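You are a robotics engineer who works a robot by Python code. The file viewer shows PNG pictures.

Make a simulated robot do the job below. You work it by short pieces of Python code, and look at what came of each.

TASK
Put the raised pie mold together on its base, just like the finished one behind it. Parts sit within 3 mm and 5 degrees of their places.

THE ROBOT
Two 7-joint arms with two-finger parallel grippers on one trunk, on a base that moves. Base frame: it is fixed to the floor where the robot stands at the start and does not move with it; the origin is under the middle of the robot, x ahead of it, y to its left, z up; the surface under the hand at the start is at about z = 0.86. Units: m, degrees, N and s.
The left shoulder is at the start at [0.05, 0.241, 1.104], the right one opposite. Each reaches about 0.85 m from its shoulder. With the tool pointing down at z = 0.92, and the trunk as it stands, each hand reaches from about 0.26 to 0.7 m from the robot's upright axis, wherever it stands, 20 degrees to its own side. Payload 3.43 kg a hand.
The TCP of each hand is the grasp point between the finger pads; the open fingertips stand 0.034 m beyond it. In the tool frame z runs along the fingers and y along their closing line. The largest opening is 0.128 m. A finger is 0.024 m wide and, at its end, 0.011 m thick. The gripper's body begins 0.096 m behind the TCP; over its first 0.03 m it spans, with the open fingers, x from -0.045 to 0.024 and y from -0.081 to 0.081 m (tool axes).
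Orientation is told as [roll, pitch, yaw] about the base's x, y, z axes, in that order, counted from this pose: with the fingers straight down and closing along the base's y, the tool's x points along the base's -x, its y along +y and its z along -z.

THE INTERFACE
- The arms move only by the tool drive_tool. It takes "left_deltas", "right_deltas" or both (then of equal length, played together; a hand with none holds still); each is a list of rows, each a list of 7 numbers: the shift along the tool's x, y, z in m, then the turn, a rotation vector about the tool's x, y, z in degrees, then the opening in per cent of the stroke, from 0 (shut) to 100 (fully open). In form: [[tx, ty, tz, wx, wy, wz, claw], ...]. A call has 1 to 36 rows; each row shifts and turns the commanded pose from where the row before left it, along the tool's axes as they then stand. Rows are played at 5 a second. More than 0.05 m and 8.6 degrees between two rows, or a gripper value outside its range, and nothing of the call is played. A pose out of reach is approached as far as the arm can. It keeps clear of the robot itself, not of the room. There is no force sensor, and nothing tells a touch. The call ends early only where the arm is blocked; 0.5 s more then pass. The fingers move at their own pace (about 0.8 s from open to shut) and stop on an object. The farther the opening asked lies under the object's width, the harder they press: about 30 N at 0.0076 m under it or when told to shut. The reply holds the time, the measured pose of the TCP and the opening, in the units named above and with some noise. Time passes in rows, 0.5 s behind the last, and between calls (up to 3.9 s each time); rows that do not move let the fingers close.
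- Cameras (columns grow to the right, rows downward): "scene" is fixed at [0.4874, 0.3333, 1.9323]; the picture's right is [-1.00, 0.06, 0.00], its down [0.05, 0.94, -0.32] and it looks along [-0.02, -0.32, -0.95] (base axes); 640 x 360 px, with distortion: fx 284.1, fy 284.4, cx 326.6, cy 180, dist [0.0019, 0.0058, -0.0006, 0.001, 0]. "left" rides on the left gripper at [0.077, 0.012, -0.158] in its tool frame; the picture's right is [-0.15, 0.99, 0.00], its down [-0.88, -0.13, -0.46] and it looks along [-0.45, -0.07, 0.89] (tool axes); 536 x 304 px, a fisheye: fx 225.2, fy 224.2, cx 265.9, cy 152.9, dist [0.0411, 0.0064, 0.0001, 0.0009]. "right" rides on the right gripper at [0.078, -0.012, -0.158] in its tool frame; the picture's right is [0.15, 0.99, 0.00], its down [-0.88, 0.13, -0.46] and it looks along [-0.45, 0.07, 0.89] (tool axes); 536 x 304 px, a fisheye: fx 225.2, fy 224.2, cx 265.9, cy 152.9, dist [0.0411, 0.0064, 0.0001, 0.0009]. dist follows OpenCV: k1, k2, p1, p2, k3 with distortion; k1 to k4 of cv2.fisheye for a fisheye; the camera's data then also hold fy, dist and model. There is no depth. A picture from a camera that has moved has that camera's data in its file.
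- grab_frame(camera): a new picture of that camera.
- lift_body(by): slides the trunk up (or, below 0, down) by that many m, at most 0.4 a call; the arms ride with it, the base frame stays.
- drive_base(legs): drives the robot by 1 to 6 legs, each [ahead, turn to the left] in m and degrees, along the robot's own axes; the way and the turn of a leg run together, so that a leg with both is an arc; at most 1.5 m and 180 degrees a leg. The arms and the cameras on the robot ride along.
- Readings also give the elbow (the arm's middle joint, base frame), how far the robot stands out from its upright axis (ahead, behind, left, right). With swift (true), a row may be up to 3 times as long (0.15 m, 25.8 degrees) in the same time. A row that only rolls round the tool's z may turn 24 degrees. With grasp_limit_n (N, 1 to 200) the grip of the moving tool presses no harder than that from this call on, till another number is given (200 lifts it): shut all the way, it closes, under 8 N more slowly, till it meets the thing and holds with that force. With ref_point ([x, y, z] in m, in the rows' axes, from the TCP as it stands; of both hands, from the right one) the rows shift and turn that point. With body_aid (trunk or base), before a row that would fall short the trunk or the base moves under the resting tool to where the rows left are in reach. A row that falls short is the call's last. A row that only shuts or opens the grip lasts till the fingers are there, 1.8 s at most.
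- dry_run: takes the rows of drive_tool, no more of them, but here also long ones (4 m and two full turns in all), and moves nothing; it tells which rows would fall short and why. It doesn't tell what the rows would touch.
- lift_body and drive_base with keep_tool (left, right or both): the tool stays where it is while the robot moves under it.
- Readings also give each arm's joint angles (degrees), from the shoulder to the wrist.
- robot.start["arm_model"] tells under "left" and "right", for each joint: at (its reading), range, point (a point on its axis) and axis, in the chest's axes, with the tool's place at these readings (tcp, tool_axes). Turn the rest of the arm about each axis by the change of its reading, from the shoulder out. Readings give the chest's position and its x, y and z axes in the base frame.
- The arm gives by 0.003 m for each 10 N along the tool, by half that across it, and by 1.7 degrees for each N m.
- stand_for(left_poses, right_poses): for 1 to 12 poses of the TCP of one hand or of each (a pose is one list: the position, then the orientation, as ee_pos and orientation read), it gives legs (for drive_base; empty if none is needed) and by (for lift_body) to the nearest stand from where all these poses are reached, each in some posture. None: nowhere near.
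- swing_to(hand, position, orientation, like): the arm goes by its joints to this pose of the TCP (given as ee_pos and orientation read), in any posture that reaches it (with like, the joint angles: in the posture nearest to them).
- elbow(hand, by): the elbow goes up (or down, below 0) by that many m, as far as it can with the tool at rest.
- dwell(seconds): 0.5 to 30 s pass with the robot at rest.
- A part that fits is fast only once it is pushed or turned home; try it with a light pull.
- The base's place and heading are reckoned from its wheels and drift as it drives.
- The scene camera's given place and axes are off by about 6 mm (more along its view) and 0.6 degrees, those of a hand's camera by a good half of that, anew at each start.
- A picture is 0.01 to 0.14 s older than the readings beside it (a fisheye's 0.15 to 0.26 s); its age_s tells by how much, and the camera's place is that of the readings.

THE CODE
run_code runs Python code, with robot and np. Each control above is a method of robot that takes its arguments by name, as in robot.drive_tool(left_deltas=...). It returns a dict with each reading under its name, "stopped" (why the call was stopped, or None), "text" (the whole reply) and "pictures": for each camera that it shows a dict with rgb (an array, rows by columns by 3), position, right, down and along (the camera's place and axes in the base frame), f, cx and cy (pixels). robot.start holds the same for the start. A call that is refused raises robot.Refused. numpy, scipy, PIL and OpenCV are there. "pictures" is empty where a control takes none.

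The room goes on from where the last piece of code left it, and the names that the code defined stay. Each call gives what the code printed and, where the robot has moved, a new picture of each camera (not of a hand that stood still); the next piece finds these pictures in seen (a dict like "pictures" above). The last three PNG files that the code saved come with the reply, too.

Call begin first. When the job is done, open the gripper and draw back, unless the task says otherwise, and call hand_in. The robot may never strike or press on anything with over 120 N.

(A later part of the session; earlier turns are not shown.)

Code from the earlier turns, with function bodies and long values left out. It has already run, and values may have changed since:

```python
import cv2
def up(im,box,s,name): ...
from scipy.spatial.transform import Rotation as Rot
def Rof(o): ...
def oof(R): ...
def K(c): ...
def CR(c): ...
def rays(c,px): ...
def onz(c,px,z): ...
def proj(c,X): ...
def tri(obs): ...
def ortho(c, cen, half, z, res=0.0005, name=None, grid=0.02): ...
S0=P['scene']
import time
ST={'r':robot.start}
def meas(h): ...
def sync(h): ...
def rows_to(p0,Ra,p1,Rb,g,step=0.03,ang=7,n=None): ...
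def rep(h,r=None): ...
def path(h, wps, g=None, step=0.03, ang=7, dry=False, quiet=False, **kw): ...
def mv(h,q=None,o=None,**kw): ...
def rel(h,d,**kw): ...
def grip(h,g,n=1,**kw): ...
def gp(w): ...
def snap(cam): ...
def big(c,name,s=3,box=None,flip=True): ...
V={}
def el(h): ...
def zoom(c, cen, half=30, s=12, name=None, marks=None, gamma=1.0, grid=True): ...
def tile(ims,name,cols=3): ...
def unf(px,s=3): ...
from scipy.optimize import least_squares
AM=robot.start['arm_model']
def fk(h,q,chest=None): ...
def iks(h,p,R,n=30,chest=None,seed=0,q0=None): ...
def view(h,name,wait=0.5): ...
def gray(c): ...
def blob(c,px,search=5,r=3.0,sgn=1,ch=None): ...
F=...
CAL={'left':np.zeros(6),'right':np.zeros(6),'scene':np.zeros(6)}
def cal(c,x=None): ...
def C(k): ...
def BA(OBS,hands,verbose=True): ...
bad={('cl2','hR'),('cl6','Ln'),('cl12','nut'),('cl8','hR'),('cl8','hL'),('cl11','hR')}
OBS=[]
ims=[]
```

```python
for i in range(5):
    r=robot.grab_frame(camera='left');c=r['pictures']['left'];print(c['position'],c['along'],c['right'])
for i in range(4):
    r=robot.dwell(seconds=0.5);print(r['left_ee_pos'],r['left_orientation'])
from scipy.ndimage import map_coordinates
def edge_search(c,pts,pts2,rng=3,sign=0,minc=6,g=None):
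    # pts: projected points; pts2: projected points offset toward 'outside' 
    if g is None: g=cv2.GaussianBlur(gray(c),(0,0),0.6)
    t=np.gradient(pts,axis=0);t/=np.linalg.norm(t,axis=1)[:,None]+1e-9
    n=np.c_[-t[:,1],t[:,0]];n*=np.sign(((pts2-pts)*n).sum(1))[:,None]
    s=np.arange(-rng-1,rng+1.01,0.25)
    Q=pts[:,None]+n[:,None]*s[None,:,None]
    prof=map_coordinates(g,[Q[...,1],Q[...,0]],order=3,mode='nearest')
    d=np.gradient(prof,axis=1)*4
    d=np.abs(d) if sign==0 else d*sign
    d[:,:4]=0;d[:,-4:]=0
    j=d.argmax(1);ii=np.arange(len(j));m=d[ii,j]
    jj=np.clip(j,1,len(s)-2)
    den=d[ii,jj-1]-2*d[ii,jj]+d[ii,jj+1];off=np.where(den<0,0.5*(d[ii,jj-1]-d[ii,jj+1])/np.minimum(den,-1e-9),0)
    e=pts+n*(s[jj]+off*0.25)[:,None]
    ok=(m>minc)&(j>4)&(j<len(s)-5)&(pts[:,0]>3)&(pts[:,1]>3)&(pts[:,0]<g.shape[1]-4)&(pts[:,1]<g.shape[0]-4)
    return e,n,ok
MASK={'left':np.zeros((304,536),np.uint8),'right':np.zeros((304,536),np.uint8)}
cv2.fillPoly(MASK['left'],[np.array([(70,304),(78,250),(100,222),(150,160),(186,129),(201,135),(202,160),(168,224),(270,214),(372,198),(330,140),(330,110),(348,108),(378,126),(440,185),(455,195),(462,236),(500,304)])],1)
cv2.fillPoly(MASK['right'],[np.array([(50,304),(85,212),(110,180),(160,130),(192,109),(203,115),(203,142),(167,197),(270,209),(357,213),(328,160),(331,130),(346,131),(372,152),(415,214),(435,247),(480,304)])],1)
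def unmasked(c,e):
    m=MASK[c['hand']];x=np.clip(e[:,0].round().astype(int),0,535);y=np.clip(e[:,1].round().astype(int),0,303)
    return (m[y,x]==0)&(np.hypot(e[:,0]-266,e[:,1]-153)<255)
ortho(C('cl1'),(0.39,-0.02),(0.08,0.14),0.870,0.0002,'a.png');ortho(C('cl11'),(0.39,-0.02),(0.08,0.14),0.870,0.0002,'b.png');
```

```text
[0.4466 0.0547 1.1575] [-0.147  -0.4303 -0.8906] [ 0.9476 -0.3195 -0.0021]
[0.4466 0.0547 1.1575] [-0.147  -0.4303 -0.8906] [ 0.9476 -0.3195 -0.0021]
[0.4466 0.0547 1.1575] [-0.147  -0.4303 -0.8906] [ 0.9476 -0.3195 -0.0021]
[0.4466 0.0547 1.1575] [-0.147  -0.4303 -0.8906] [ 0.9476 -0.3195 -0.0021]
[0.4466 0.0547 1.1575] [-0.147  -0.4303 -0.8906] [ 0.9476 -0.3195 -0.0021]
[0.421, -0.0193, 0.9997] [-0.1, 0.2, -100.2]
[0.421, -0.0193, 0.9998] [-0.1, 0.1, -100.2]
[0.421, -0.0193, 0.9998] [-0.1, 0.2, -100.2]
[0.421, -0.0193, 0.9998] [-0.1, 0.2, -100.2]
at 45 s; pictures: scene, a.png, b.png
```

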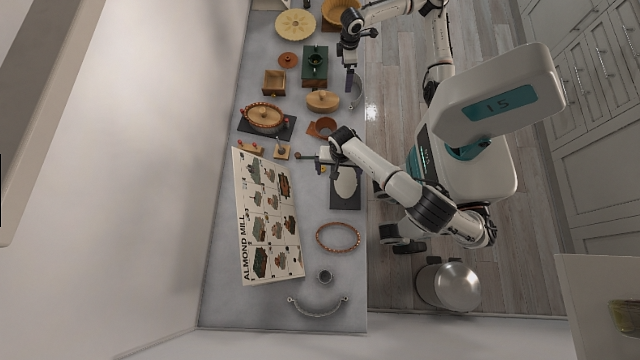

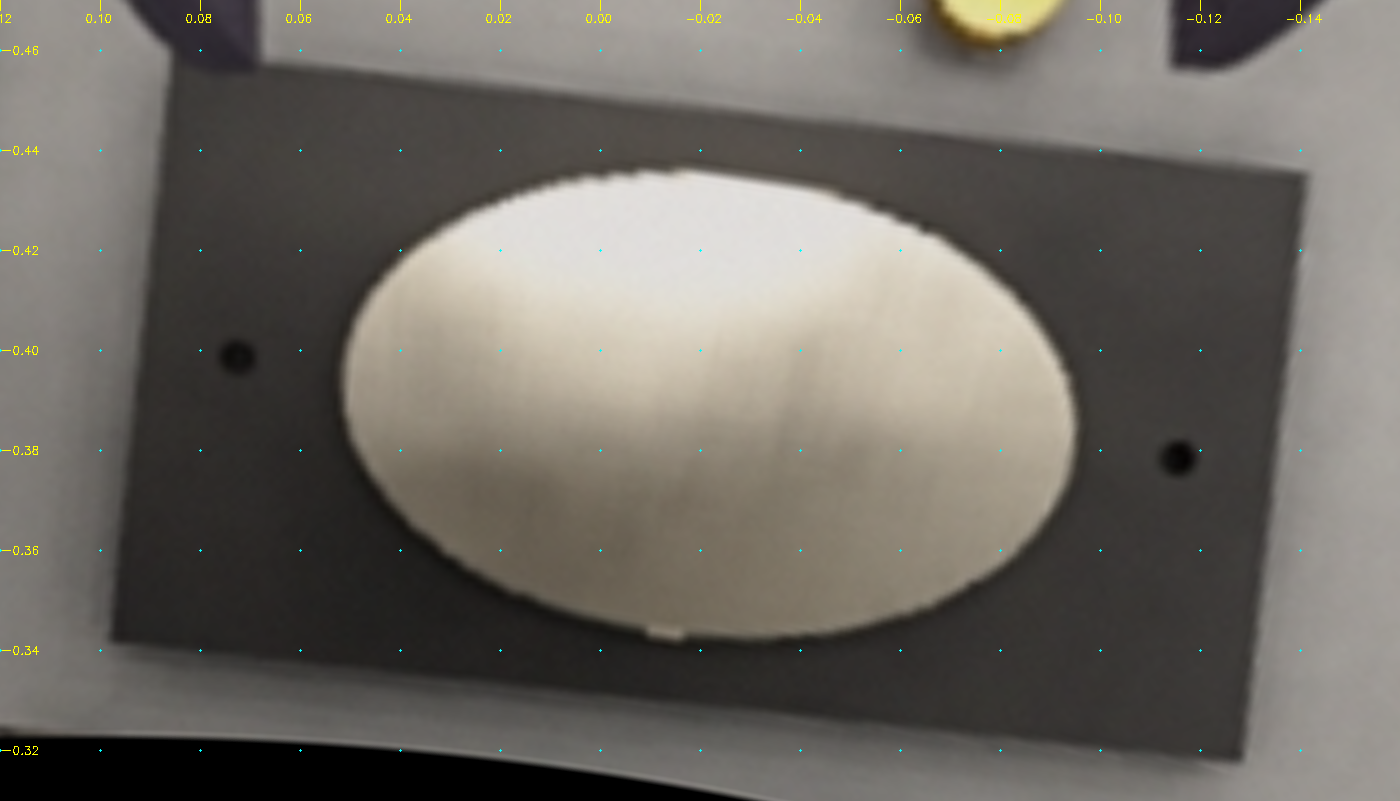

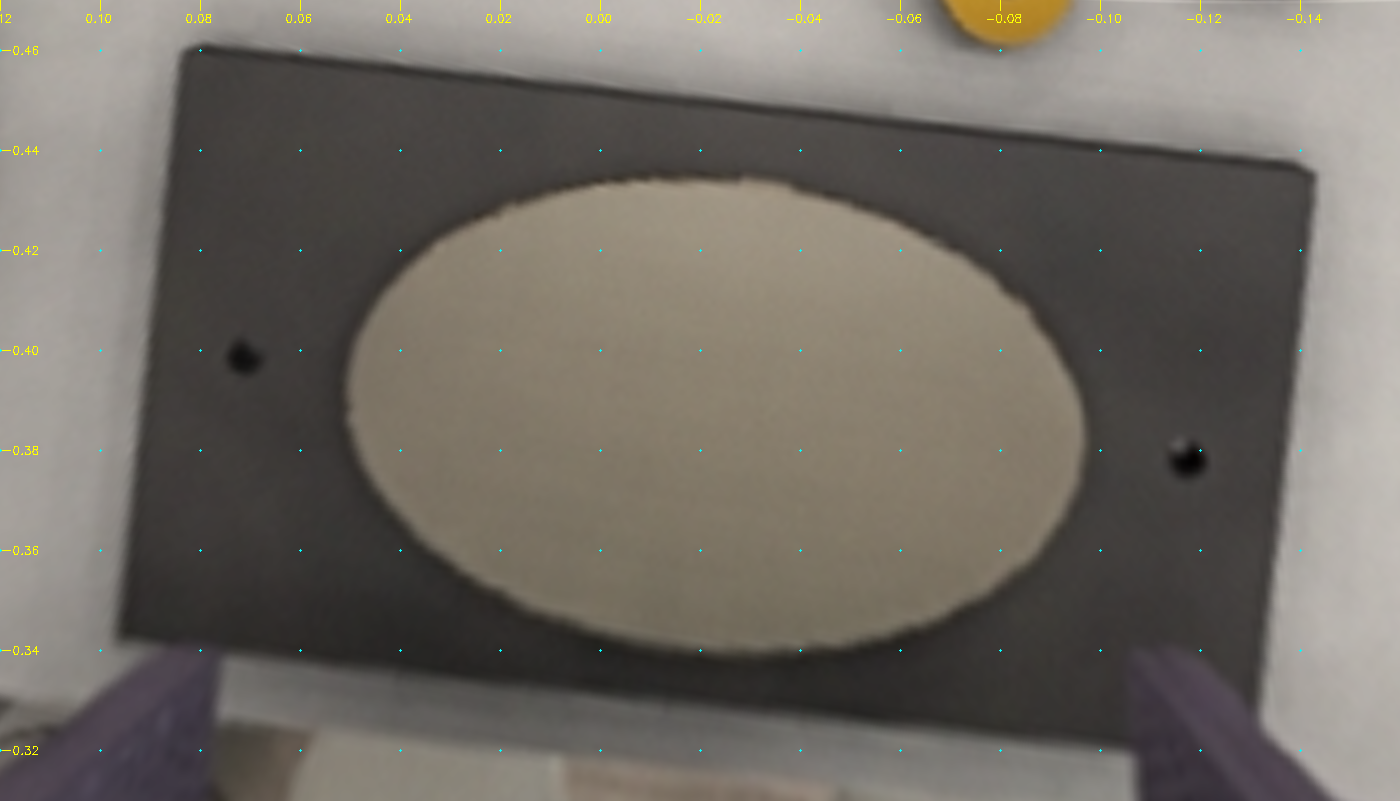

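```python
def frame2(cx,cy,th):
    u=np.array([np.cos(np.radians(th)),np.sin(np.radians(th)),0]);v=np.array([-u[1],u[0],0]);return np.array([cx,cy,0.]),u,v
EZ=np.array([0,0,1.])
def base_curves(b,cam):
    # b: cx,cy,th,zplate,zboss,a,b,L,W  (mm) ; only silhouette edges of top faces facing away from the camera
    o,u,v=frame2(b[0]/1e3,b[1]/1e3,b[2]);out=[]
    t=np.linspace(0,2*np.pi,90)
    X=o+np.outer(b[5]/1e3*np.cos(t),u)+np.outer(b[6]/1e3*np.sin(t),v)+EZ*b[4]/1e3
    N=np.outer(np.cos(t)/b[5],u)+np.outer(np.sin(t)/b[6],v);N/=np.linalg.norm(N,axis=1)[:,None]
    out.append((X,N,-1))
    s=np.linspace(-.92,.92,30)
    for sg in(1,-1):
        out.append((o+sg*u*b[7]/1e3+np.outer(s[::2]*b[8]/1e3,v)+EZ*b[3]/1e3,np.tile(sg*u,(15,1)),1))
        out.append((o+sg*v*b[8]/1e3+np.outer(s*b[7]/1e3,u)+EZ*b[3]/1e3,np.tile(sg*v,(30,1)),1))
    return out
def fit_base(keys,b0,hand,iters=3,fitcal=True,fitb=True):
    b=np.array(b0,float);x=CAL[hand].copy();dv=np.zeros((len(keys),6))
    for it in range(iters):
        E=[]
        for i,k in enumerate(keys):
            c=cal(V[k],x+dv[i]);L=[]
            for j,(X,N,sg) in enumerate(base_curves(b,c)):
                e,n,ok=edge_search(c,proj(c,X),proj(c,X+N*.002),3 if it==0 else 2,sg)
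                d=X-c['position'];d/=np.linalg.norm(d,axis=1)[:,None]
                ok&=unmasked(c,e)&((d*N).sum(1)>-0.03)
                if j==4 or j==2: pass
                L.append((e,n,ok))
            E.append(L)
        nb=[o for o in OBS if o[1]=='nut' and o[0] in keys]
        def res(z):
            bb=z[:9];xx=z[9:15];nut=z[15:18];d=z[18:].reshape(-1,6);r=[];cur=base_curves(bb,None)
            for i,k in enumerate(keys):
                c=cal(V[k],xx+d[i])
                for (X,N,sg),(e,n,ok) in zip(cur,E[i]):
                    if ok.any(): r.append(((proj(c,X[ok])-e[ok])*n[ok]).sum(1))
                for o in nb:
                    if o[0]==k: r.append((proj(c,nut/1e3)[0]-o[2])*2)
            r.append((d/np.array([.4,.4,.4,.1,.1,.1])).ravel()*0.4);r.append(np.r_[xx[:3]/5,xx[3:]/.6]*.4)
            if not fitb: r.append((bb-np.array(b0))*30);r.append((nut-F['nut']*1e3)*30)
            return np.concatenate(r)
        s=least_squares(res,np.r_[b,x,F['nut']*1e3,dv.ravel()],loss='soft_l1',f_scale=0.5,max_nfev=12)
        b=s.x[:9];x=s.x[9:15];dv=s.x[18:].reshape(-1,6)
        print(np.round(b,2),np.round(x,2),np.round(s.x[15:18],1),'rms',np.sqrt(np.mean(s.fun**2)))
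    sd=np.sqrt(np.diag(np.linalg.inv(s.jac.T@s.jac)))*0.4;print('sd',np.round(sd[:18],2))
    for k,d in zip(keys,dv): print(k,np.round(d,2))
    return b,x,s.x[15:18]/1e3
t=time.time()
keys=['b0']+[k for k in V if k.startswith('cl')]
B,xl,nut=fit_base(keys,[388,-22.2,83.8,869.5,872.5,73.5,45.5,114,59],'left');print(time.time()-t)
```

```text
[388.31 -21.88  83.88 869.03 873.77  72.79  45.79 115.21  60.01] [ 0.61 -0.6   6.73 -0.02  0.55  0.12] [475.  -79.4 873.8] rms 0.17272862116727408
[388.33 -21.88  83.87 869.04 873.82  72.79  45.8  115.23  60.03] [ 0.61 -0.49  6.69 -0.    0.55  0.13] [475.  -79.4 873.8] rms 0.16913530767393667
[388.33 -21.87  83.87 869.05 873.83  72.79  45.8  115.23  60.03] [ 0.61 -0.49  6.69 -0.    0.55  0.13] [475.  -79.4 873.8] rms 0.16914538583928468
sd [0.21 0.23 0.21 1.15 1.14 0.25 0.16 0.39 0.2  0.41 0.6  0.96 0.07 0.11 0.19 0.4  0.41 1.22]
b0 [-0.    0.15  0.05 -0.11 -0.   -0.04]
cl0 [ 0.23 -0.11 -0.19  0.05  0.02  0.06]
cl1 [-0.08  0.03 -0.59  0.07 -0.07  0.06]
cl2 [-0.01  0.12  0.38 -0.03  0.   -0.  ]
cl4 [-0.13  0.04  0.31 -0.05  0.04 -0.02]
cl5 [ 0.1  -0.03  0.14 -0.01  0.03 -0.06]
cl6 [-0.14  0.08 -0.13 -0.04 -0.06  0.06]
cl7 [ 0.02  0.02  0.35 -0.04  0.02 -0.05]
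cl8 [ 0.02  0.04 -0.85 -0.    0.04 -0.03]
cl9 [ 0.19 -0.12  0.35  0.01  0.06  0.06]
cl10 [ 0.2   0.1  -0.35 -0.    0.02  0.04]
cl11 [-0.5  -0.13  0.12  0.03 -0.13 -0.03]
cl12 [ 0.22 -0.24  0.65  0.12  0.05  0.01]
cl13 [-0.23  0.03 -0.71  0.02 -0.05 -0.05]
18.456661224365234
at 45 s; pictures: none, as the robot has not moved
```

```python
CAL['left']=xl;F['nut']=nut
path('left',[([0.42,0.0,1.03],[0,0,180]),([0.42,0.02,1.04],[0,0,100]),([0.42,0.08,1.04],[0,-10,60])]);el('left')
for p,o in [([0.44,0.16,1.02],[0,-25,70]),([0.45,0.22,1.01],[0,-30,70]),([0.46,0.27,1.0],[0,-30,70])]:
    mv('left',p,o);el('left')
    if ST['r']['stands out'][2]>0.45: break
c=view('left','w1');big(c,'a.png')
```

```text
left t 51.4 pos [0.4223, 0.0803, 1.0389] ori [0.0, -9.7, 59.7] gap 0.1276 err mm [ 2.3  0.3 -1.1] stopped None
  elbow [0.3039, 0.3275, 1.2626] q [122.4, 20.3, -98.4, 96.8, -66.7, 96.7, -46.4] out [0.497, 0.28, 0.389, 0.597] chest [-0.0002, -0.0001, 1.1036]
left t 52.4 pos [0.4407, 0.1613, 1.0187] ori [-0.2, -24.9, 69.9] gap 0.1276 err mm [ 0.7  1.3 -1.3] stopped None
  elbow [0.2925, 0.3451, 1.2648] q [125.0, 23.2, -108.0, 101.9, -74.9, 100.9, -39.4] out [0.52, 0.28, 0.408, 0.597] chest [0.0003, -0.0005, 1.104]
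left t 53.4 pos [0.4508, 0.2215, 1.0095] ori [0.3, -30.0, 69.6] gap 0.1276 err mm [ 0.8  1.5 -0.5] stopped None
  elbow [0.2769, 0.3791, 1.2634] q [125.9, 29.6, -112.9, 106.3, -81.2, 101.4, -42.9] out [0.53, 0.28, 0.444, 0.597] chest [-0.0002, 0.0003, 1.1048]
left t 54.3 pos [0.4607, 0.2717, 0.9981] ori [0.3, -30.0, 69.6] gap 0.1276 err mm [ 0.7  1.7 -1.9] stopped None
  elbow [0.2675, 0.4136, 1.245] q [125.5, 37.2, -115.4, 107.7, -86.3, 100.3, -48.5] out [0.541, 0.28, 0.482, 0.597] chest [-0.0002, 0.0005, 1.1047]
at 55 s; pictures: scene, left, a.png
```

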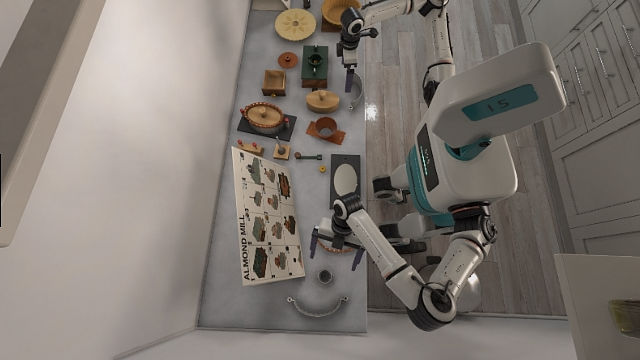

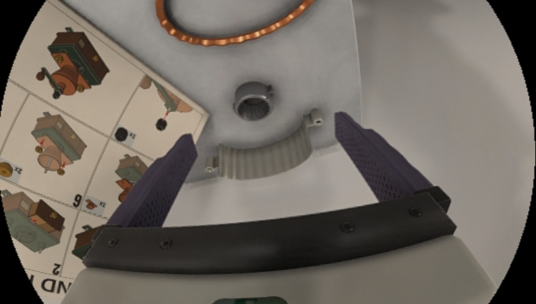

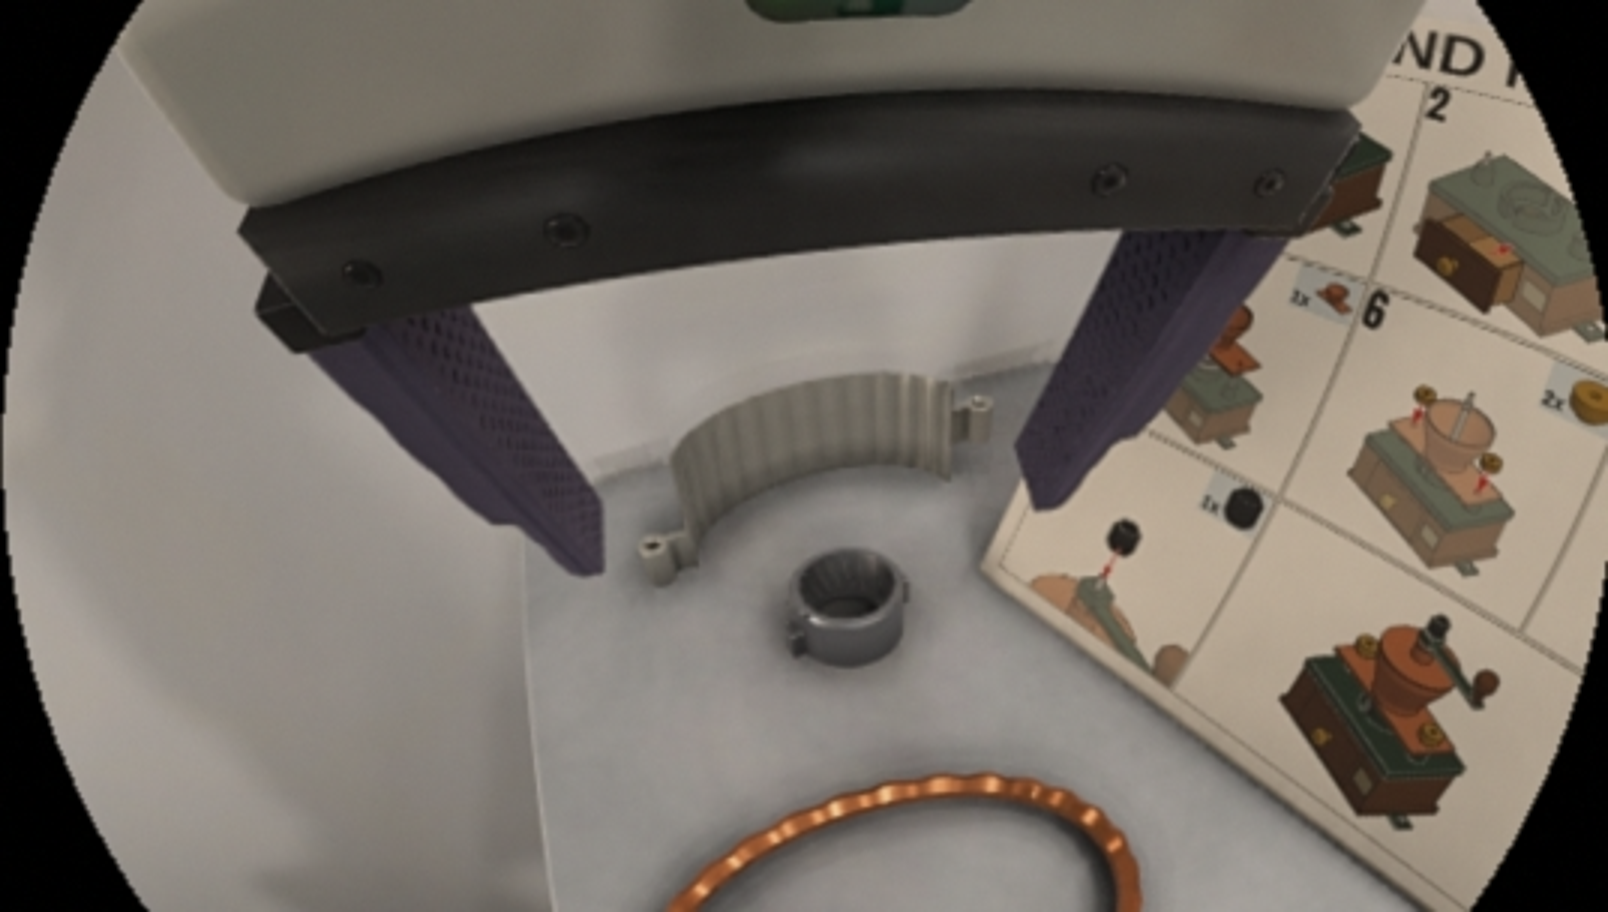

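```python
r=robot.elbow(hand='left',by=0.08);ST['r']=r;el('left');rep('left')
zoom(V['w1'],(265,145),(70,45),12,'a.png')
print(tri([(C('w1'),unf((653,545))),(C('b3'),(392.5,66.3)),(C('b1'),(468.3,87.0))]))
print(tri([(C('w1'),unf((980,402))),(C('b1'),(453,179.5)),(C('b0'),unf((318,376)))]))
```

```text
elbow [0.2311, 0.3597, 1.328] q [143.6, 24.9, -140.0, 107.7, -71.9, 80.5, -52.3] out [0.541, 0.28, 0.429, 0.597] chest [-0.0005, -0.0016, 1.1028]
left t 55.9 pos [0.4608, 0.2699, 0.9997] ori [0.2, -30.0, 69.7] gap 0.1276 err mm [ 0.8 -0.1 -0.3] stopped None
(array([0.4301, 0.4086, 0.8823]), [array([-0.1, -0.6]), array([ 0. , -0.6]), array([0.4, 0.6])])
(array([0.614 , 0.388 , 0.9135]), [array([ 0.3, -0.6]), array([0.7, 0.3]), array([-0.4,  0.1])])
at 56 s; pictures: scene, a.png
```

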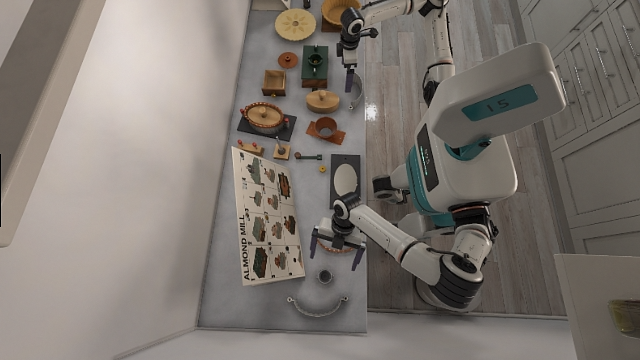

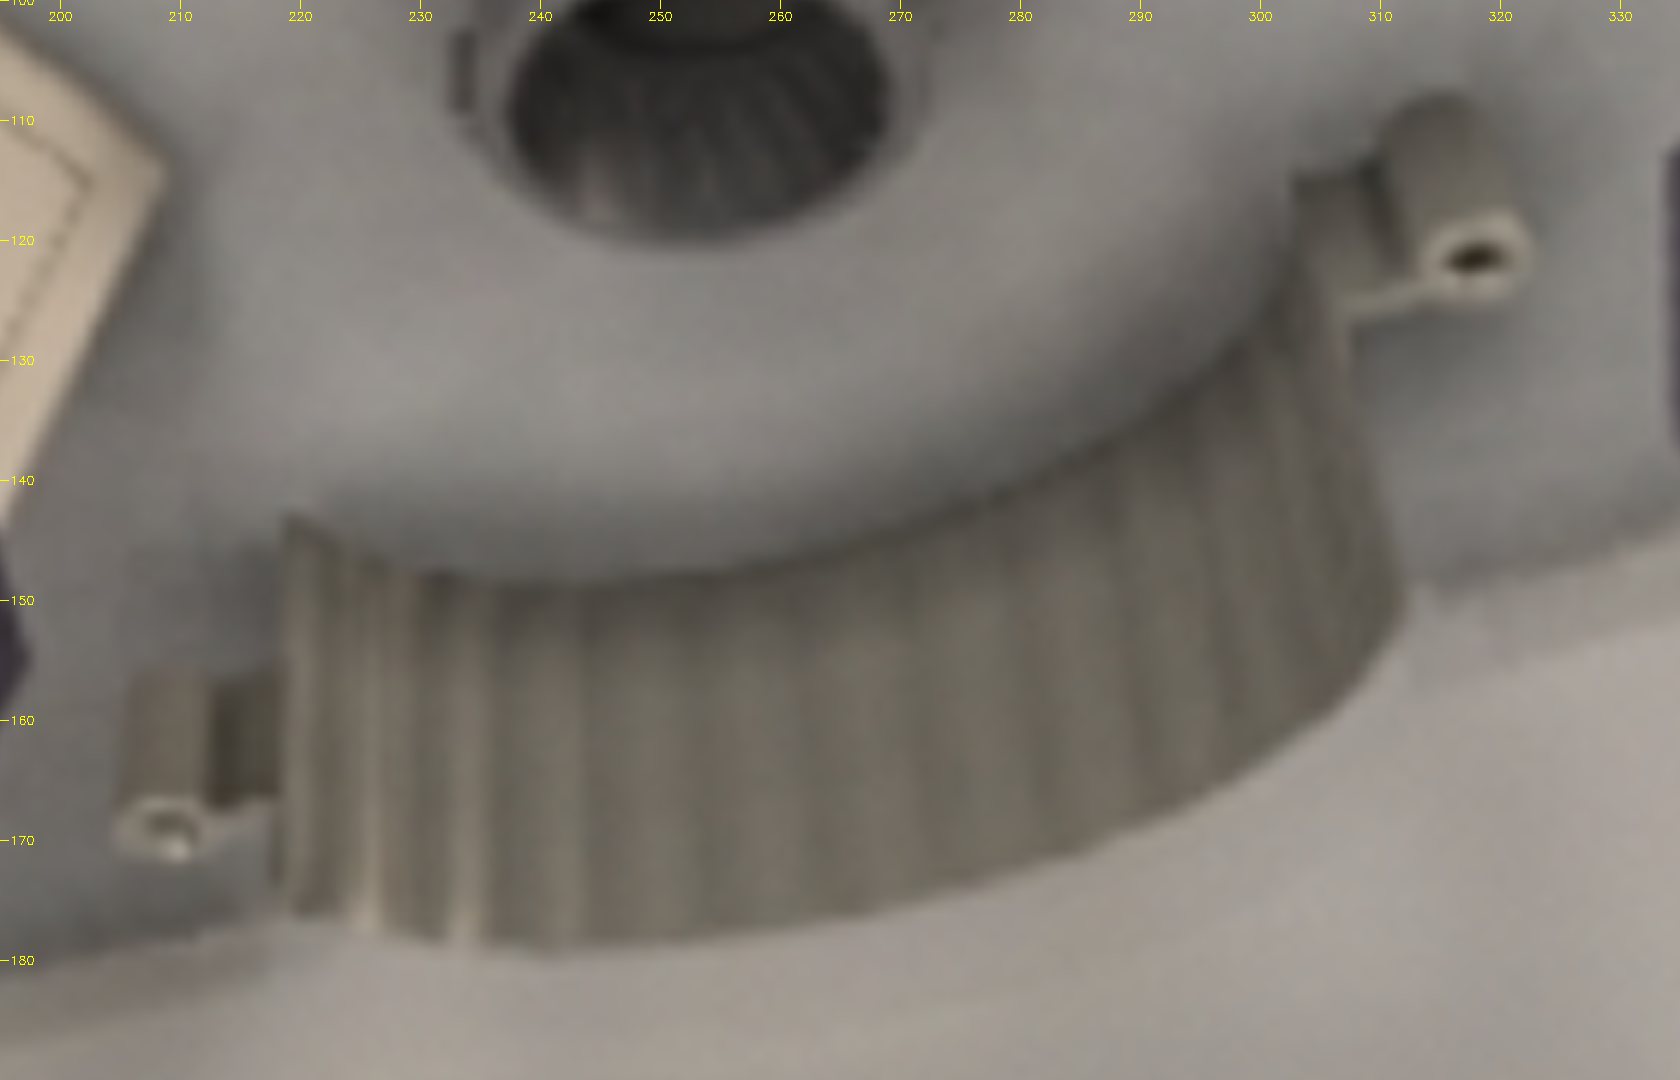

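```python
def family(h,p,R,q0,chest=None,j=2,vals=None):
    rg=np.array(AM[h]['range']);out=[]
    for v in vals:
        def f(q):
            a,b,_=fk(h,q,chest);return np.r_[(a-p)*100,Rot.from_matrix(b.T@R).as_rotvec()*20,(q[j]-v)*0.1]
        s0=np.array(q0,float);s0[j]=v
        s=least_squares(f,s0,max_nfev=60)
        if s.cost<1e-3:
            pts=fk(h,s.x,chest)[2];ok=((s.x>=rg[:,0])&(s.x<=rg[:,1])).all()
            print('  ',np.round(s.x),'elbow',pts[3].round(3),'wrist',pts[5].round(3),'ok' if ok else 'LIMIT')
q0=ST['r']['left_joint angles']
for ch in(1.104,1.2):
  for p,o in [([0.475,0.438,0.925],[0,-25,28]),([0.475,0.438,0.925],[0,-35,28]),([0.43,0.028,0.935],[0,-25,-63.5]),([0.346,-0.07,0.935],[0,-25,116.5])]:
    print(ch,p,o);family('left',np.array(p),Rof(o),q0,[0,0,ch],2,[-146,-135,-120,-100,-80])
```

```text
1.104 [0.475, 0.438, 0.925] [0, -25, 28]
   [ 144.   72. -146.  113. -101.   70. -114.] elbow [0.125 0.533 1.179] wrist [0.387 0.391 1.139] ok
   [ 135.   75. -135.  113. -103.   74. -115.] elbow [0.125 0.537 1.16 ] wrist [0.387 0.391 1.139] ok
   [ 123.   78. -120.  113. -105.   78. -116.] elbow [0.126 0.54  1.141] wrist [0.387 0.391 1.139] ok
   [ 105.   79. -100.  113. -108.   81. -117.] elbow [0.127 0.542 1.121] wrist [0.387 0.391 1.139] ok
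   [  87.   79.  -80.  113. -110.   85. -118.] elbow [0.129 0.542 1.103] wrist [0.387 0.391 1.139] ok
1.104 [0.475, 0.438, 0.925] [0, -35, 28]
   [ 144.   78. -146.  121. -117.   70. -106.] elbow [0.109 0.542 1.156] wrist [0.356 0.374 1.118] ok
   [ 134.   80. -135.  121. -118.   73. -107.] elbow [0.108 0.544 1.141] wrist [0.356 0.374 1.118] ok
   [ 121.   82. -120.  121. -119.   75. -109.] elbow [0.108 0.545 1.127] wrist [0.356 0.374 1.118] ok
   [ 102.   83. -100.  121. -120.   78. -110.] elbow [0.109 0.546 1.113] wrist [0.356 0.374 1.118] ok
   [  83.   83.  -80.  121. -121.   80. -111.] elbow [0.109 0.546 1.101] wrist [0.356 0.374 1.118] ok
1.104 [0.43, 0.028, 0.935] [0, -25, -63.5]
   [ 145.   12. -146.  115.  -28.   22. -200.] elbow [0.24  0.293 1.345] wrist [0.385 0.117 1.149] LIMIT
   [ 136.   21. -135.  115.  -56.   31. -178.] elbow [0.263 0.342 1.307] wrist [0.385 0.117 1.149] LIMIT
   [ 124.   30. -120.  115.  -73.   44. -167.] elbow [0.285 0.382 1.25 ] wrist [0.385 0.117 1.149] ok
   [ 106.   36. -100.  115.  -85.   60. -163.] elbow [0.304 0.405 1.175] wrist [0.385 0.117 1.149] ok
   [  89.   36.  -80.  115.  -94.   75. -163.] elbow [0.314 0.405 1.102] wrist [0.385 0.117 1.149] ok
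1.104 [0.346, -0.07, 0.935] [0, -25, 116.5]
   [ 233. -101. -146.   68.   82.  121.  -56.] elbow [ 0.116 -0.061  1.075] wrist [ 0.391 -0.159  1.149] LIMIT
   [ 134.  -30. -135.   68.  -19.   86.   -4.] elbow [0.246 0.072 1.276] wrist [ 0.39  -0.159  1.149] LIMIT
   [ 123.  -22. -120.   68.  -39.   93.    8.] elbow [0.291 0.107 1.247] wrist [ 0.39  -0.159  1.149] ok
   [ 106.  -17. -100.   68.  -62.  106.   19.] elbow [0.331 0.134 1.181] wrist [ 0.39  -0.159  1.149] ok
   [ 89. -17. -80.  68. -84. 122.  25.] elbow [0.342 0.134 1.103] wrist [ 0.39  -0.159  1.149] LIMIT
1.2 [0.475, 0.438, 0.925] [0, -25, 28]
   [ 127.   71. -146.  112. -113.   58. -105.] elbow [0.147 0.531 1.253] wrist [0.387 0.391 1.139] ok
   [ 119.   74. -135.  112. -115.   62. -107.] elbow [0.141 0.536 1.234] wrist [0.387 0.391 1.139] ok
   [ 106.   77. -120.  112. -116.   65. -109.] elbow [0.136 0.539 1.215] wrist [0.387 0.391 1.139] ok
   [  89.   78. -100.  112. -118.   69. -111.] elbow [0.132 0.541 1.195] wrist [0.387 0.391 1.139] ok
   [  71.   78.  -80.  112. -120.   72. -113.] elbow [0.129 0.541 1.176] wrist [0.387 0.391 1.139] ok
1.2 [0.475, 0.438, 0.925] [0, -35, 28]
   [ 125.   75. -146.  119. -132.   59.  -93.] elbow [0.133 0.538 1.238] wrist [0.356 0.374 1.118] ok
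   [ 116.   78. -135.  119. -132.   61.  -96.] elbow [0.128 0.541 1.222] wrist [0.356 0.374 1.118] ok
   [ 102.   80. -120.  119. -133.   64.  -99.] elbow [0.123 0.543 1.206] wrist [0.356 0.374 1.118] ok
   [  84.   81. -100.  119. -134.   66. -101.] elbow [0.118 0.544 1.19 ] wrist [0.356 0.374 1.118] ok
   [  66.   81.  -80.  119. -135.   68. -103.] elbow [0.114 0.544 1.175] wrist [0.356 0.374 1.118] ok
1.2 [0.43, 0.028, 0.935] [0, -25, -63.5]
   [ 129.   12. -146.  115.  110.  -14. -345.] elbow [0.3   0.293 1.377] wrist [0.386 0.117 1.149] LIMIT
   [ 120.   21. -135.  115.  -86.   27. -157.] elbow [0.311 0.341 1.335] wrist [0.385 0.117 1.149] ok
   [ 108.   30. -120.  115.  -95.   41. -158.] elbow [0.317 0.382 1.274] wrist [0.385 0.117 1.149] ok
   [  90.   35. -100.  115. -102.   57. -161.] elbow [0.314 0.405 1.197] wrist [0.385 0.117 1.149] ok
   [  73.   35.  -80.  115. -109.   71. -165.] elbow [0.303 0.405 1.124] wrist [0.385 0.117 1.149] ok
1.2 [0.346, -0.07, 0.935] [0, -25, 116.5]
   [ 217. -101. -146.   68.   81.  106.  -51.] elbow [ 0.106 -0.061  1.153] wrist [ 0.391 -0.159  1.149] LIMIT
   [ 118.  -30. -135.   68.  -32.   79.    4.] elbow [0.286 0.072 1.31 ] wrist [ 0.39  -0.159  1.149] LIMIT
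   [ 106.  -22. -120.   68.  -53.   89.   14.] elbow [0.322 0.107 1.27 ] wrist [ 0.39  -0.159  1.149] ok
   [  90.  -17. -100.   68.  -77.  104.   21.] elbow [0.342 0.134 1.196] wrist [ 0.39  -0.159  1.149] ok
   [  73.  -17.  -80.   68. -102.  121.   21.] elbow [0.33  0.134 1.118] wrist [ 0.39  -0.159  1.149] LIMIT
at 56 s; pictures: none, as the robot has not moved
```

```python
for ch in([-0.14,0,1.104],[-0.18,0,1.104],[-0.18,0,1.15]):
  for p,o in [([0.475,0.438,0.925],[0,-25,28]),([0.475,0.438,1.0],[0,-25,28]),([0.43,0.028,0.935],[0,-25,-63.5])]:
    print(ch,p,o);family('left',np.array(p),Rof(o),[120,20,-100,80,-70,90,-100],ch,2,[-146,-120,-100,-80])
sc=snap('scene')
zoom(sc,(450,260),(110,80),6,'a.png')
c=C('w1')
print(onz(c,[unf((530,535)),unf((600,482)),unf((660,468)),unf((980,377)),unf((1050,362))],0.861))
print(onz(c,[unf((985,568)),unf((1440,910))],0.861))
```

```text
[-0.14, 0, 1.104] [0.475, 0.438, 0.925] [0, -25, 28]
   [ 127.   44. -146.   77.  -78.   54. -127.] elbow [0.106 0.448 1.228] wrist [0.387 0.391 1.139] ok
   [ 113.   52. -120.   77.  -94.   66. -126.] elbow [0.101 0.476 1.174] wrist [0.387 0.391 1.139] ok
   [ 101.   55. -100.   77. -103.   74. -128.] elbow [0.101 0.484 1.136] wrist [0.387 0.391 1.139] ok
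   [  88.   55.  -80.   77. -112.   81. -130.] elbow [0.104 0.484 1.1  ] wrist [0.387 0.391 1.139] ok
[-0.14, 0, 1.104] [0.475, 0.438, 1.0] [0, -25, 28]
   [ 134.   42. -146.   74.  -71.   61. -133.] elbow [0.093 0.44  1.257] wrist [0.387 0.391 1.214] ok
   [ 121.   50. -120.   74.  -89.   74. -131.] elbow [0.097 0.468 1.204] wrist [0.387 0.391 1.214] ok
   [ 109.   53. -100.   74.  -99.   82. -131.] elbow [0.103 0.477 1.167] wrist [0.387 0.391 1.214] ok
   [  97.   53.  -80.   74. -109.   89. -133.] elbow [0.111 0.477 1.131] wrist [0.387 0.391 1.214] ok
[-0.14, 0, 1.104] [0.43, 0.028, 0.935] [0, -25, -63.5]
   [ 128.    7. -146.   80.  -18.   39. -218.] elbow [0.163 0.27  1.282] wrist [0.385 0.117 1.149] LIMIT
   [ 114.   20. -120.   80.  -56.   51. -197.] elbow [0.185 0.33  1.218] wrist [0.385 0.117 1.149] LIMIT
   [ 102.   24. -100.   80.  -74.   62. -190.] elbow [0.195 0.35  1.161] wrist [0.385 0.117 1.149] LIMIT
   [  89.   24.  -80.   80.  -89.   74. -188.] elbow [0.201 0.35  1.102] wrist [0.385 0.117 1.149] LIMIT
[-0.18, 0, 1.104] [0.475, 0.438, 0.925] [0, -25, 28]
   [ 120.   37. -146.   64.  -69.   53. -135.] elbow [0.098 0.417 1.219] wrist [0.387 0.391 1.139] ok
   [ 110.   44. -120.   64.  -89.   64. -132.] elbow [0.093 0.446 1.173] wrist [0.387 0.391 1.139] ok
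   [  99.   47. -100.   64. -101.   72. -133.] elbow [0.093 0.455 1.137] wrist [0.387 0.391 1.139] ok
   [  88.   47.  -80.   64. -112.   79. -135.] elbow [0.096 0.455 1.101] wrist [0.387 0.391 1.139] ok
[-0.18, 0, 1.104] [0.475, 0.438, 1.0] [0, -25, 28]
   [ 127.   35. -146.   60.  -64.   61. -141.] elbow [0.089 0.409 1.247] wrist [0.387 0.391 1.214] ok
   [ 117.   42. -120.   60.  -84.   72. -137.] elbow [0.09  0.437 1.203] wrist [0.387 0.391 1.214] ok
   [ 107.   45. -100.   60.  -98.   79. -137.] elbow [0.095 0.446 1.169] wrist [0.387 0.391 1.214] ok
   [  97.   45.  -80.   60. -110.   87. -139.] elbow [0.102 0.446 1.136] wrist [0.387 0.391 1.214] ok
[-0.18, 0, 1.104] [0.43, 0.028, 0.935] [0, -25, -63.5]
   [ 122.    5. -146.   66.  -16.   46. -222.] elbow [0.141 0.255 1.256] wrist [0.385 0.117 1.149] LIMIT
   [ 111.   15. -120.   67.  -51.   54. -205.] elbow [0.157 0.305 1.204] wrist [0.385 0.117 1.149] LIMIT
   [ 101.   19. -100.   67.  -70.   64. -199.] elbow [0.166 0.322 1.155] wrist [0.385 0.117 1.149] LIMIT
   [  89.   19.  -80.   67.  -87.   75. -197.] elbow [0.17  0.322 1.105] wrist [0.385 0.117 1.149] LIMIT
[-0.18, 0, 1.15] [0.475, 0.438, 0.925] [0, -25, 28]
   [ 116.   37. -146.   64.  -71.   48. -132.] elbow [0.107 0.418 1.245] wrist [0.387 0.391 1.139] ok
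   [ 105.   45. -120.   64.  -91.   60. -130.] elbow [0.098 0.447 1.199] wrist [0.387 0.391 1.139] ok
   [  94.   47. -100.   64. -103.   68. -131.] elbow [0.094 0.456 1.163] wrist [0.387 0.391 1.139] ok
   [  83.   47.  -80.   64. -114.   75. -134.] elbow [0.094 0.456 1.127] wrist [0.387 0.391 1.139] ok
[-0.18, 0, 1.15] [0.475, 0.438, 1.0] [0, -25, 28]
   [ 123.   36. -146.   63.  -67.   56. -137.] elbow [0.094 0.415 1.277] wrist [0.387 0.391 1.214] ok
   [ 112.   44. -120.   63.  -87.   67. -134.] elbow [0.091 0.444 1.231] wrist [0.387 0.391 1.214] ok
   [ 102.   46. -100.   63. -100.   75. -135.] elbow [0.093 0.452 1.195] wrist [0.387 0.391 1.214] ok
   [  92.   46.  -80.   63. -111.   82. -137.] elbow [0.098 0.452 1.16 ] wrist [0.387 0.391 1.214] ok
[-0.18, 0, 1.15] [0.43, 0.028, 0.935] [0, -25, -63.5]
   [ 118.    5. -146.   67.  -18.   41. -222.] elbow [0.152 0.256 1.279] wrist [0.385 0.117 1.149] LIMIT
   [ 106.   15. -120.   67.  -54.   50. -204.] elbow [0.164 0.306 1.225] wrist [0.385 0.117 1.149] LIMIT
   [  95.   19. -100.   67.  -74.   61. -199.] elbow [0.168 0.324 1.175] wrist [0.385 0.117 1.149] LIMIT
   [  84.   19.  -80.   67.  -91.   71. -197.] elbow [0.168 0.324 1.124] wrist [0.385 0.117 1.149] LIMIT
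[[0.3685 0.4854 0.861 ]
 [0.4201 0.5164 0.861 ]
 [0.4593 0.5093 0.861 ]
 [0.7026 0.4902 0.861 ]
 [0.7661 0.4789 0.861 ]]
[[0.5726 0.3269 0.861 ]
 [0.5986 0.0769 0.861 ]]
at 56 s; pictures: a.png
```

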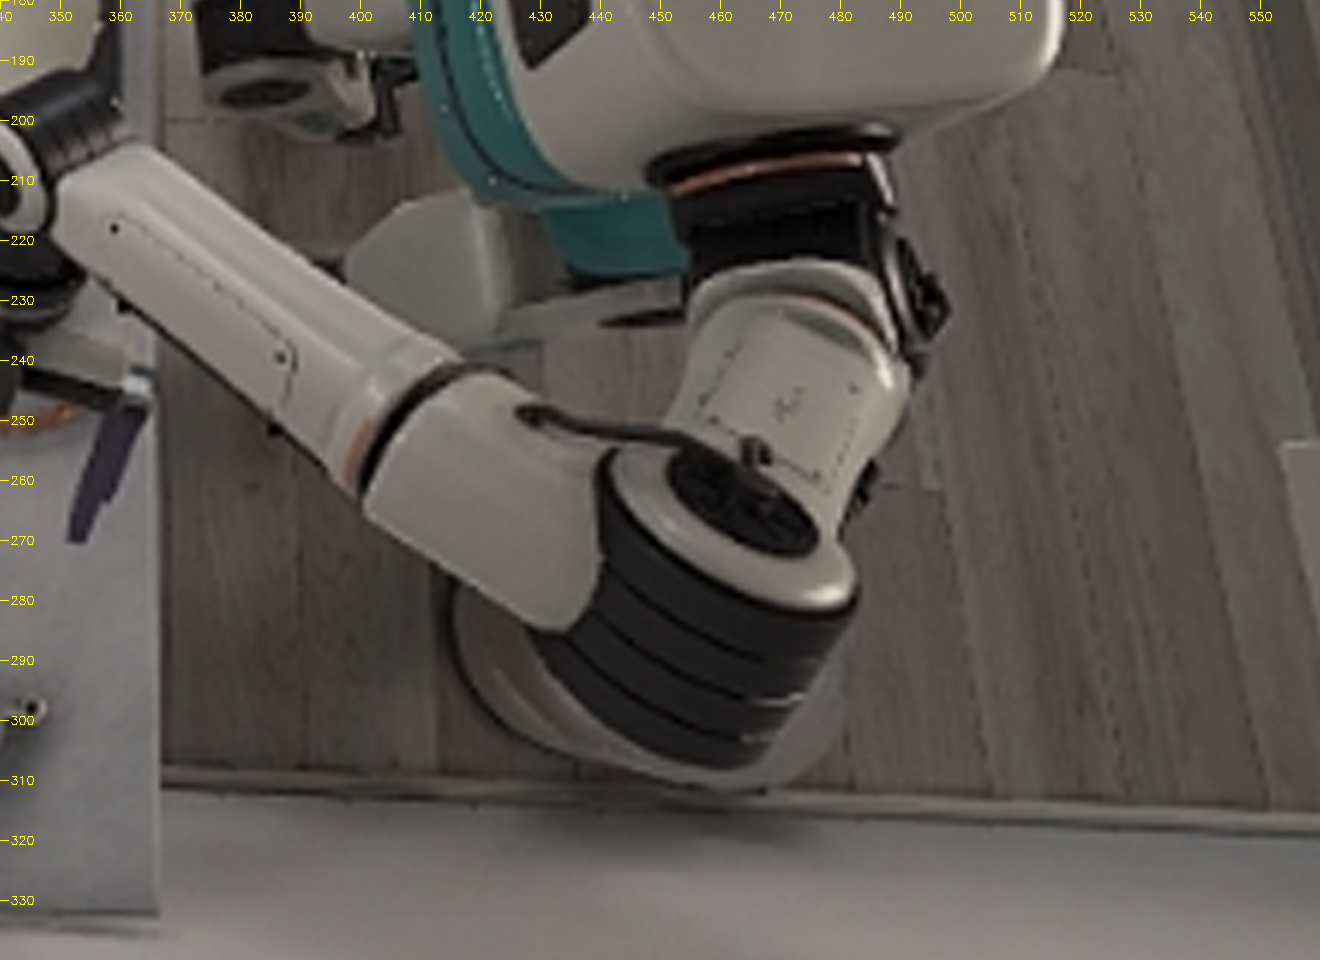

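```python
S1=seen['scene']
tile([zoom(S0,(450,240),(100,80),5,gamma=0.7),zoom(V['cl13'],(110,70),(100,80),5,gamma=0.7)],'a.png',2)
print(tri([(S0,(457,287)),(C('cl13'),(93,30)),(C('cl12'),(110,133))]))
print(onz(S0,[(415,253),(440,257),(457,262)],0.0),onz(S0,[(415,253),(457,262)],0.1),onz(S0,[(457,262)],0.3))
print(onz(S0,[(540,110),(560,240),(520,30)],0.0))
```

```text
(array([-0.2043,  0.4236,  0.296 ]), [array([-1. ,  0.5]), array([-3.5,  0.6]), array([ 2.3, -0.9])])
[[-0.1039  0.2137  0.    ]
 [-0.2636  0.2484  0.    ]
 [-0.3682  0.2859  0.    ]] [[-0.0733  0.2199  0.1   ]
 [-0.3239  0.2883  0.1   ]] [[-0.2353  0.2932  0.3   ]]
[[-1.2461 -0.8078  0.    ]
 [-1.079   0.184   0.    ]
 [-1.3097 -1.6074  0.    ]]
at 56 s; pictures: a.png
```

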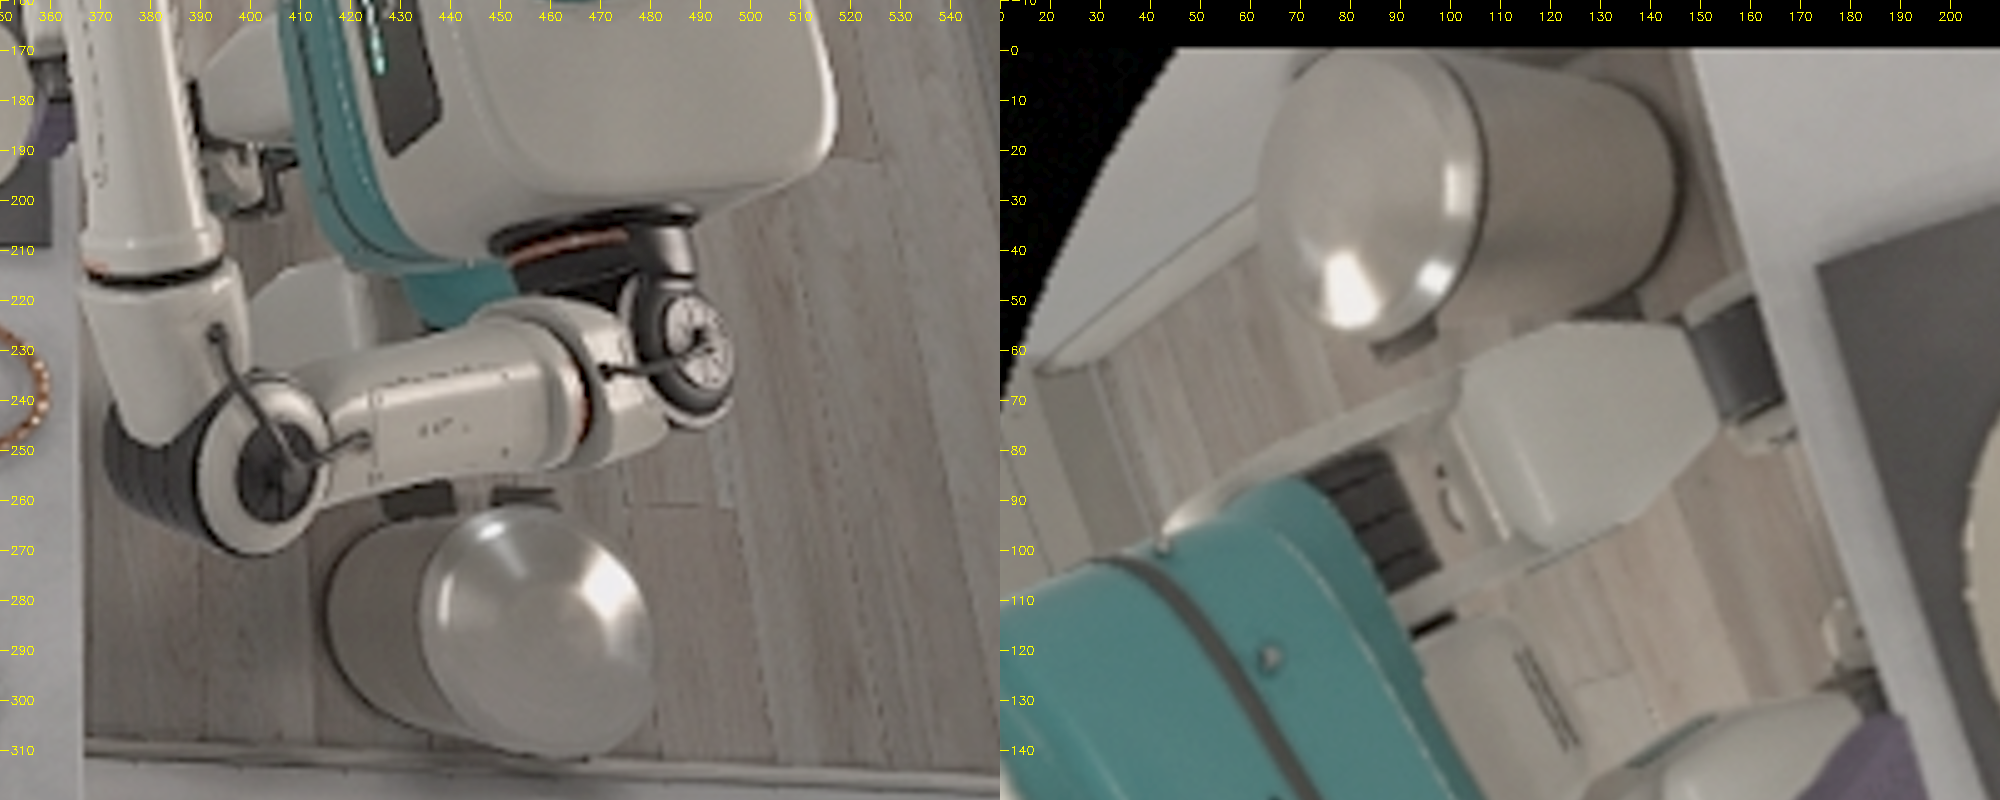

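```python
mv('left',[0.44,0.10,1.06],[0,-10,40]);el('left')
mv('left',[0.44,0.0,1.06],[0,0,30]);el('left')
S2=snap('scene')
zoom(S2,(430,240),(70,50),10,'a.png',gamma=0.7);
```

```text
left t 57.7 pos [0.4391, 0.1001, 1.0587] ori [0.3, -9.8, 39.9] gap 0.1276 err mm [-0.9  0.1 -1.3] stopped None
  elbow [0.2709, 0.3369, 1.3003] q [133.6, 21.9, -110.4, 96.0, -60.0, 88.3, -74.6] out [0.501, 0.28, 0.405, 0.597] chest [-0.0001, -0.0013, 1.1031]
left t 58.9 pos [0.4403, -0.0028, 1.0594] ori [0.1, 0.2, 29.7] gap 0.1276 err mm [ 0.3 -2.8 -0.6] stopped None
  elbow [0.3033, 0.2633, 1.2814] q [126.0, 8.1, -104.0, 78.1, -53.4, 90.5, -84.6] out [0.494, 0.28, 0.33, 0.597] chest [-0.0004, -0.0013, 1.1028]
at 59 s; pictures: scene, left, a.png
```

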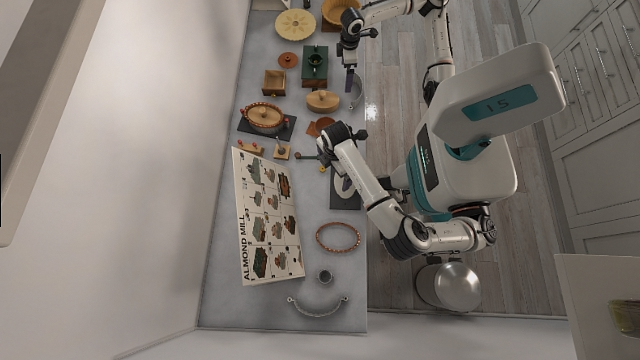

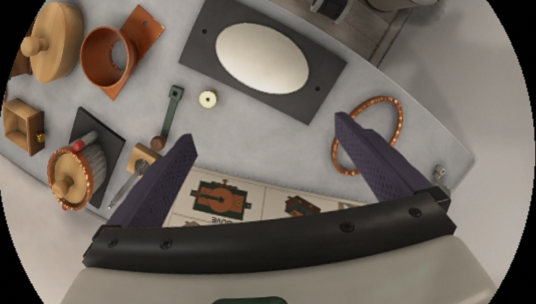

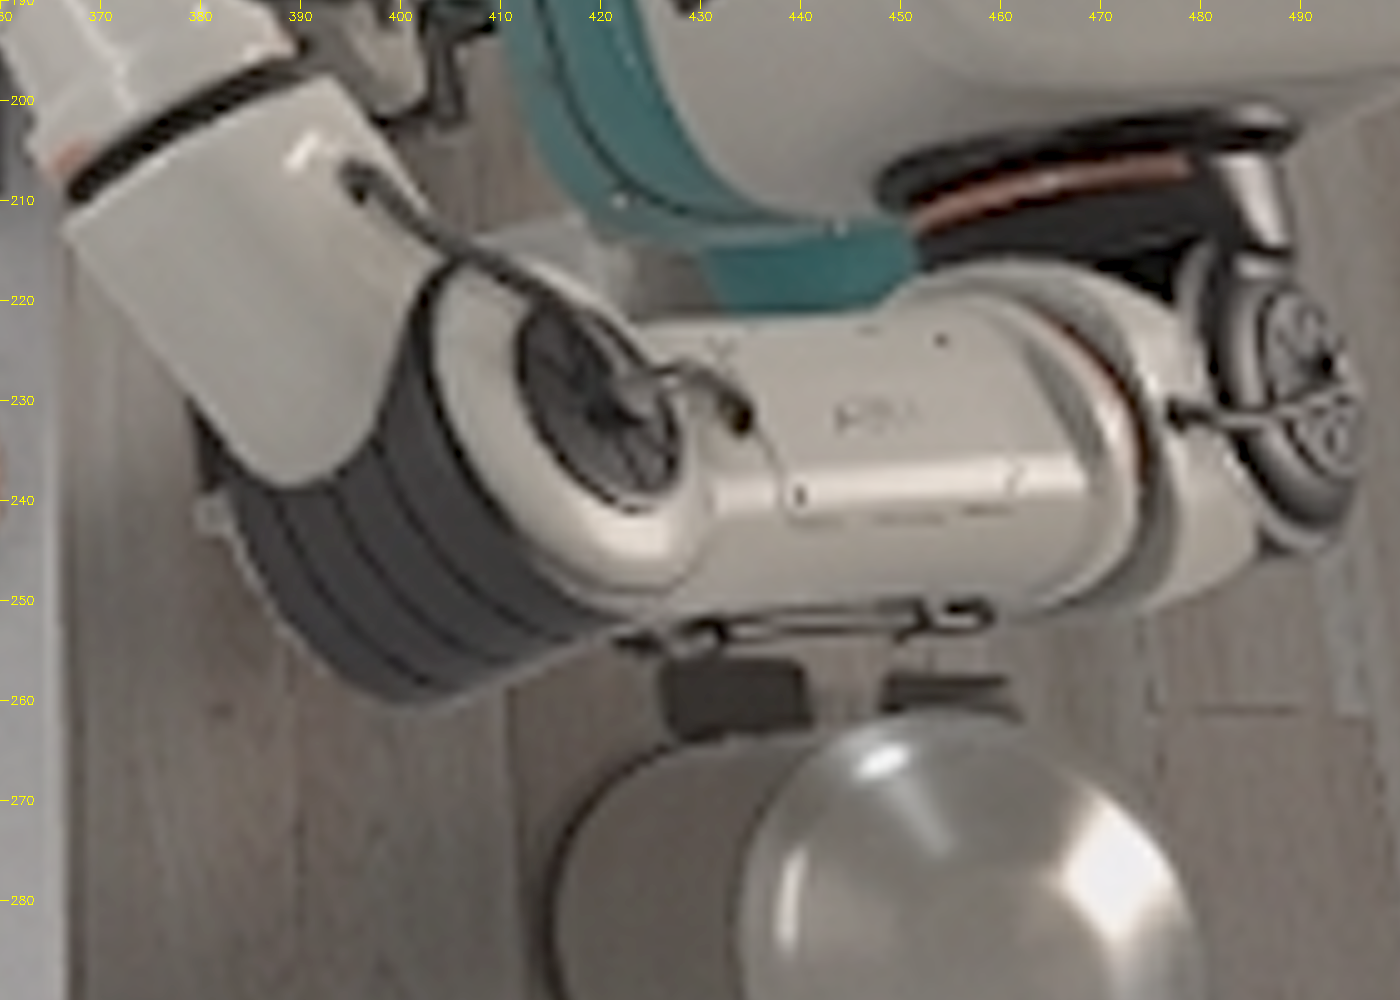

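```python
tile([zoom(V['cl10'],(240,190),(90,50),5,gamma=0.7),zoom(V['cl12'],(150,150),(90,70),5,gamma=0.7),zoom(V['cl9'],(310,180),(90,50),5,gamma=0.7),zoom(V['cl7'],(400,100),(90,70),5,gamma=0.7)],'a.png',2)
import os;print(os.listdir('.'))
```

```text
['now.json', '.link', '.new', 'a.png', '.mark', '.shown', 'printed.txt', 'pics', 'b.png']
at 59 s; pictures: a.png
```

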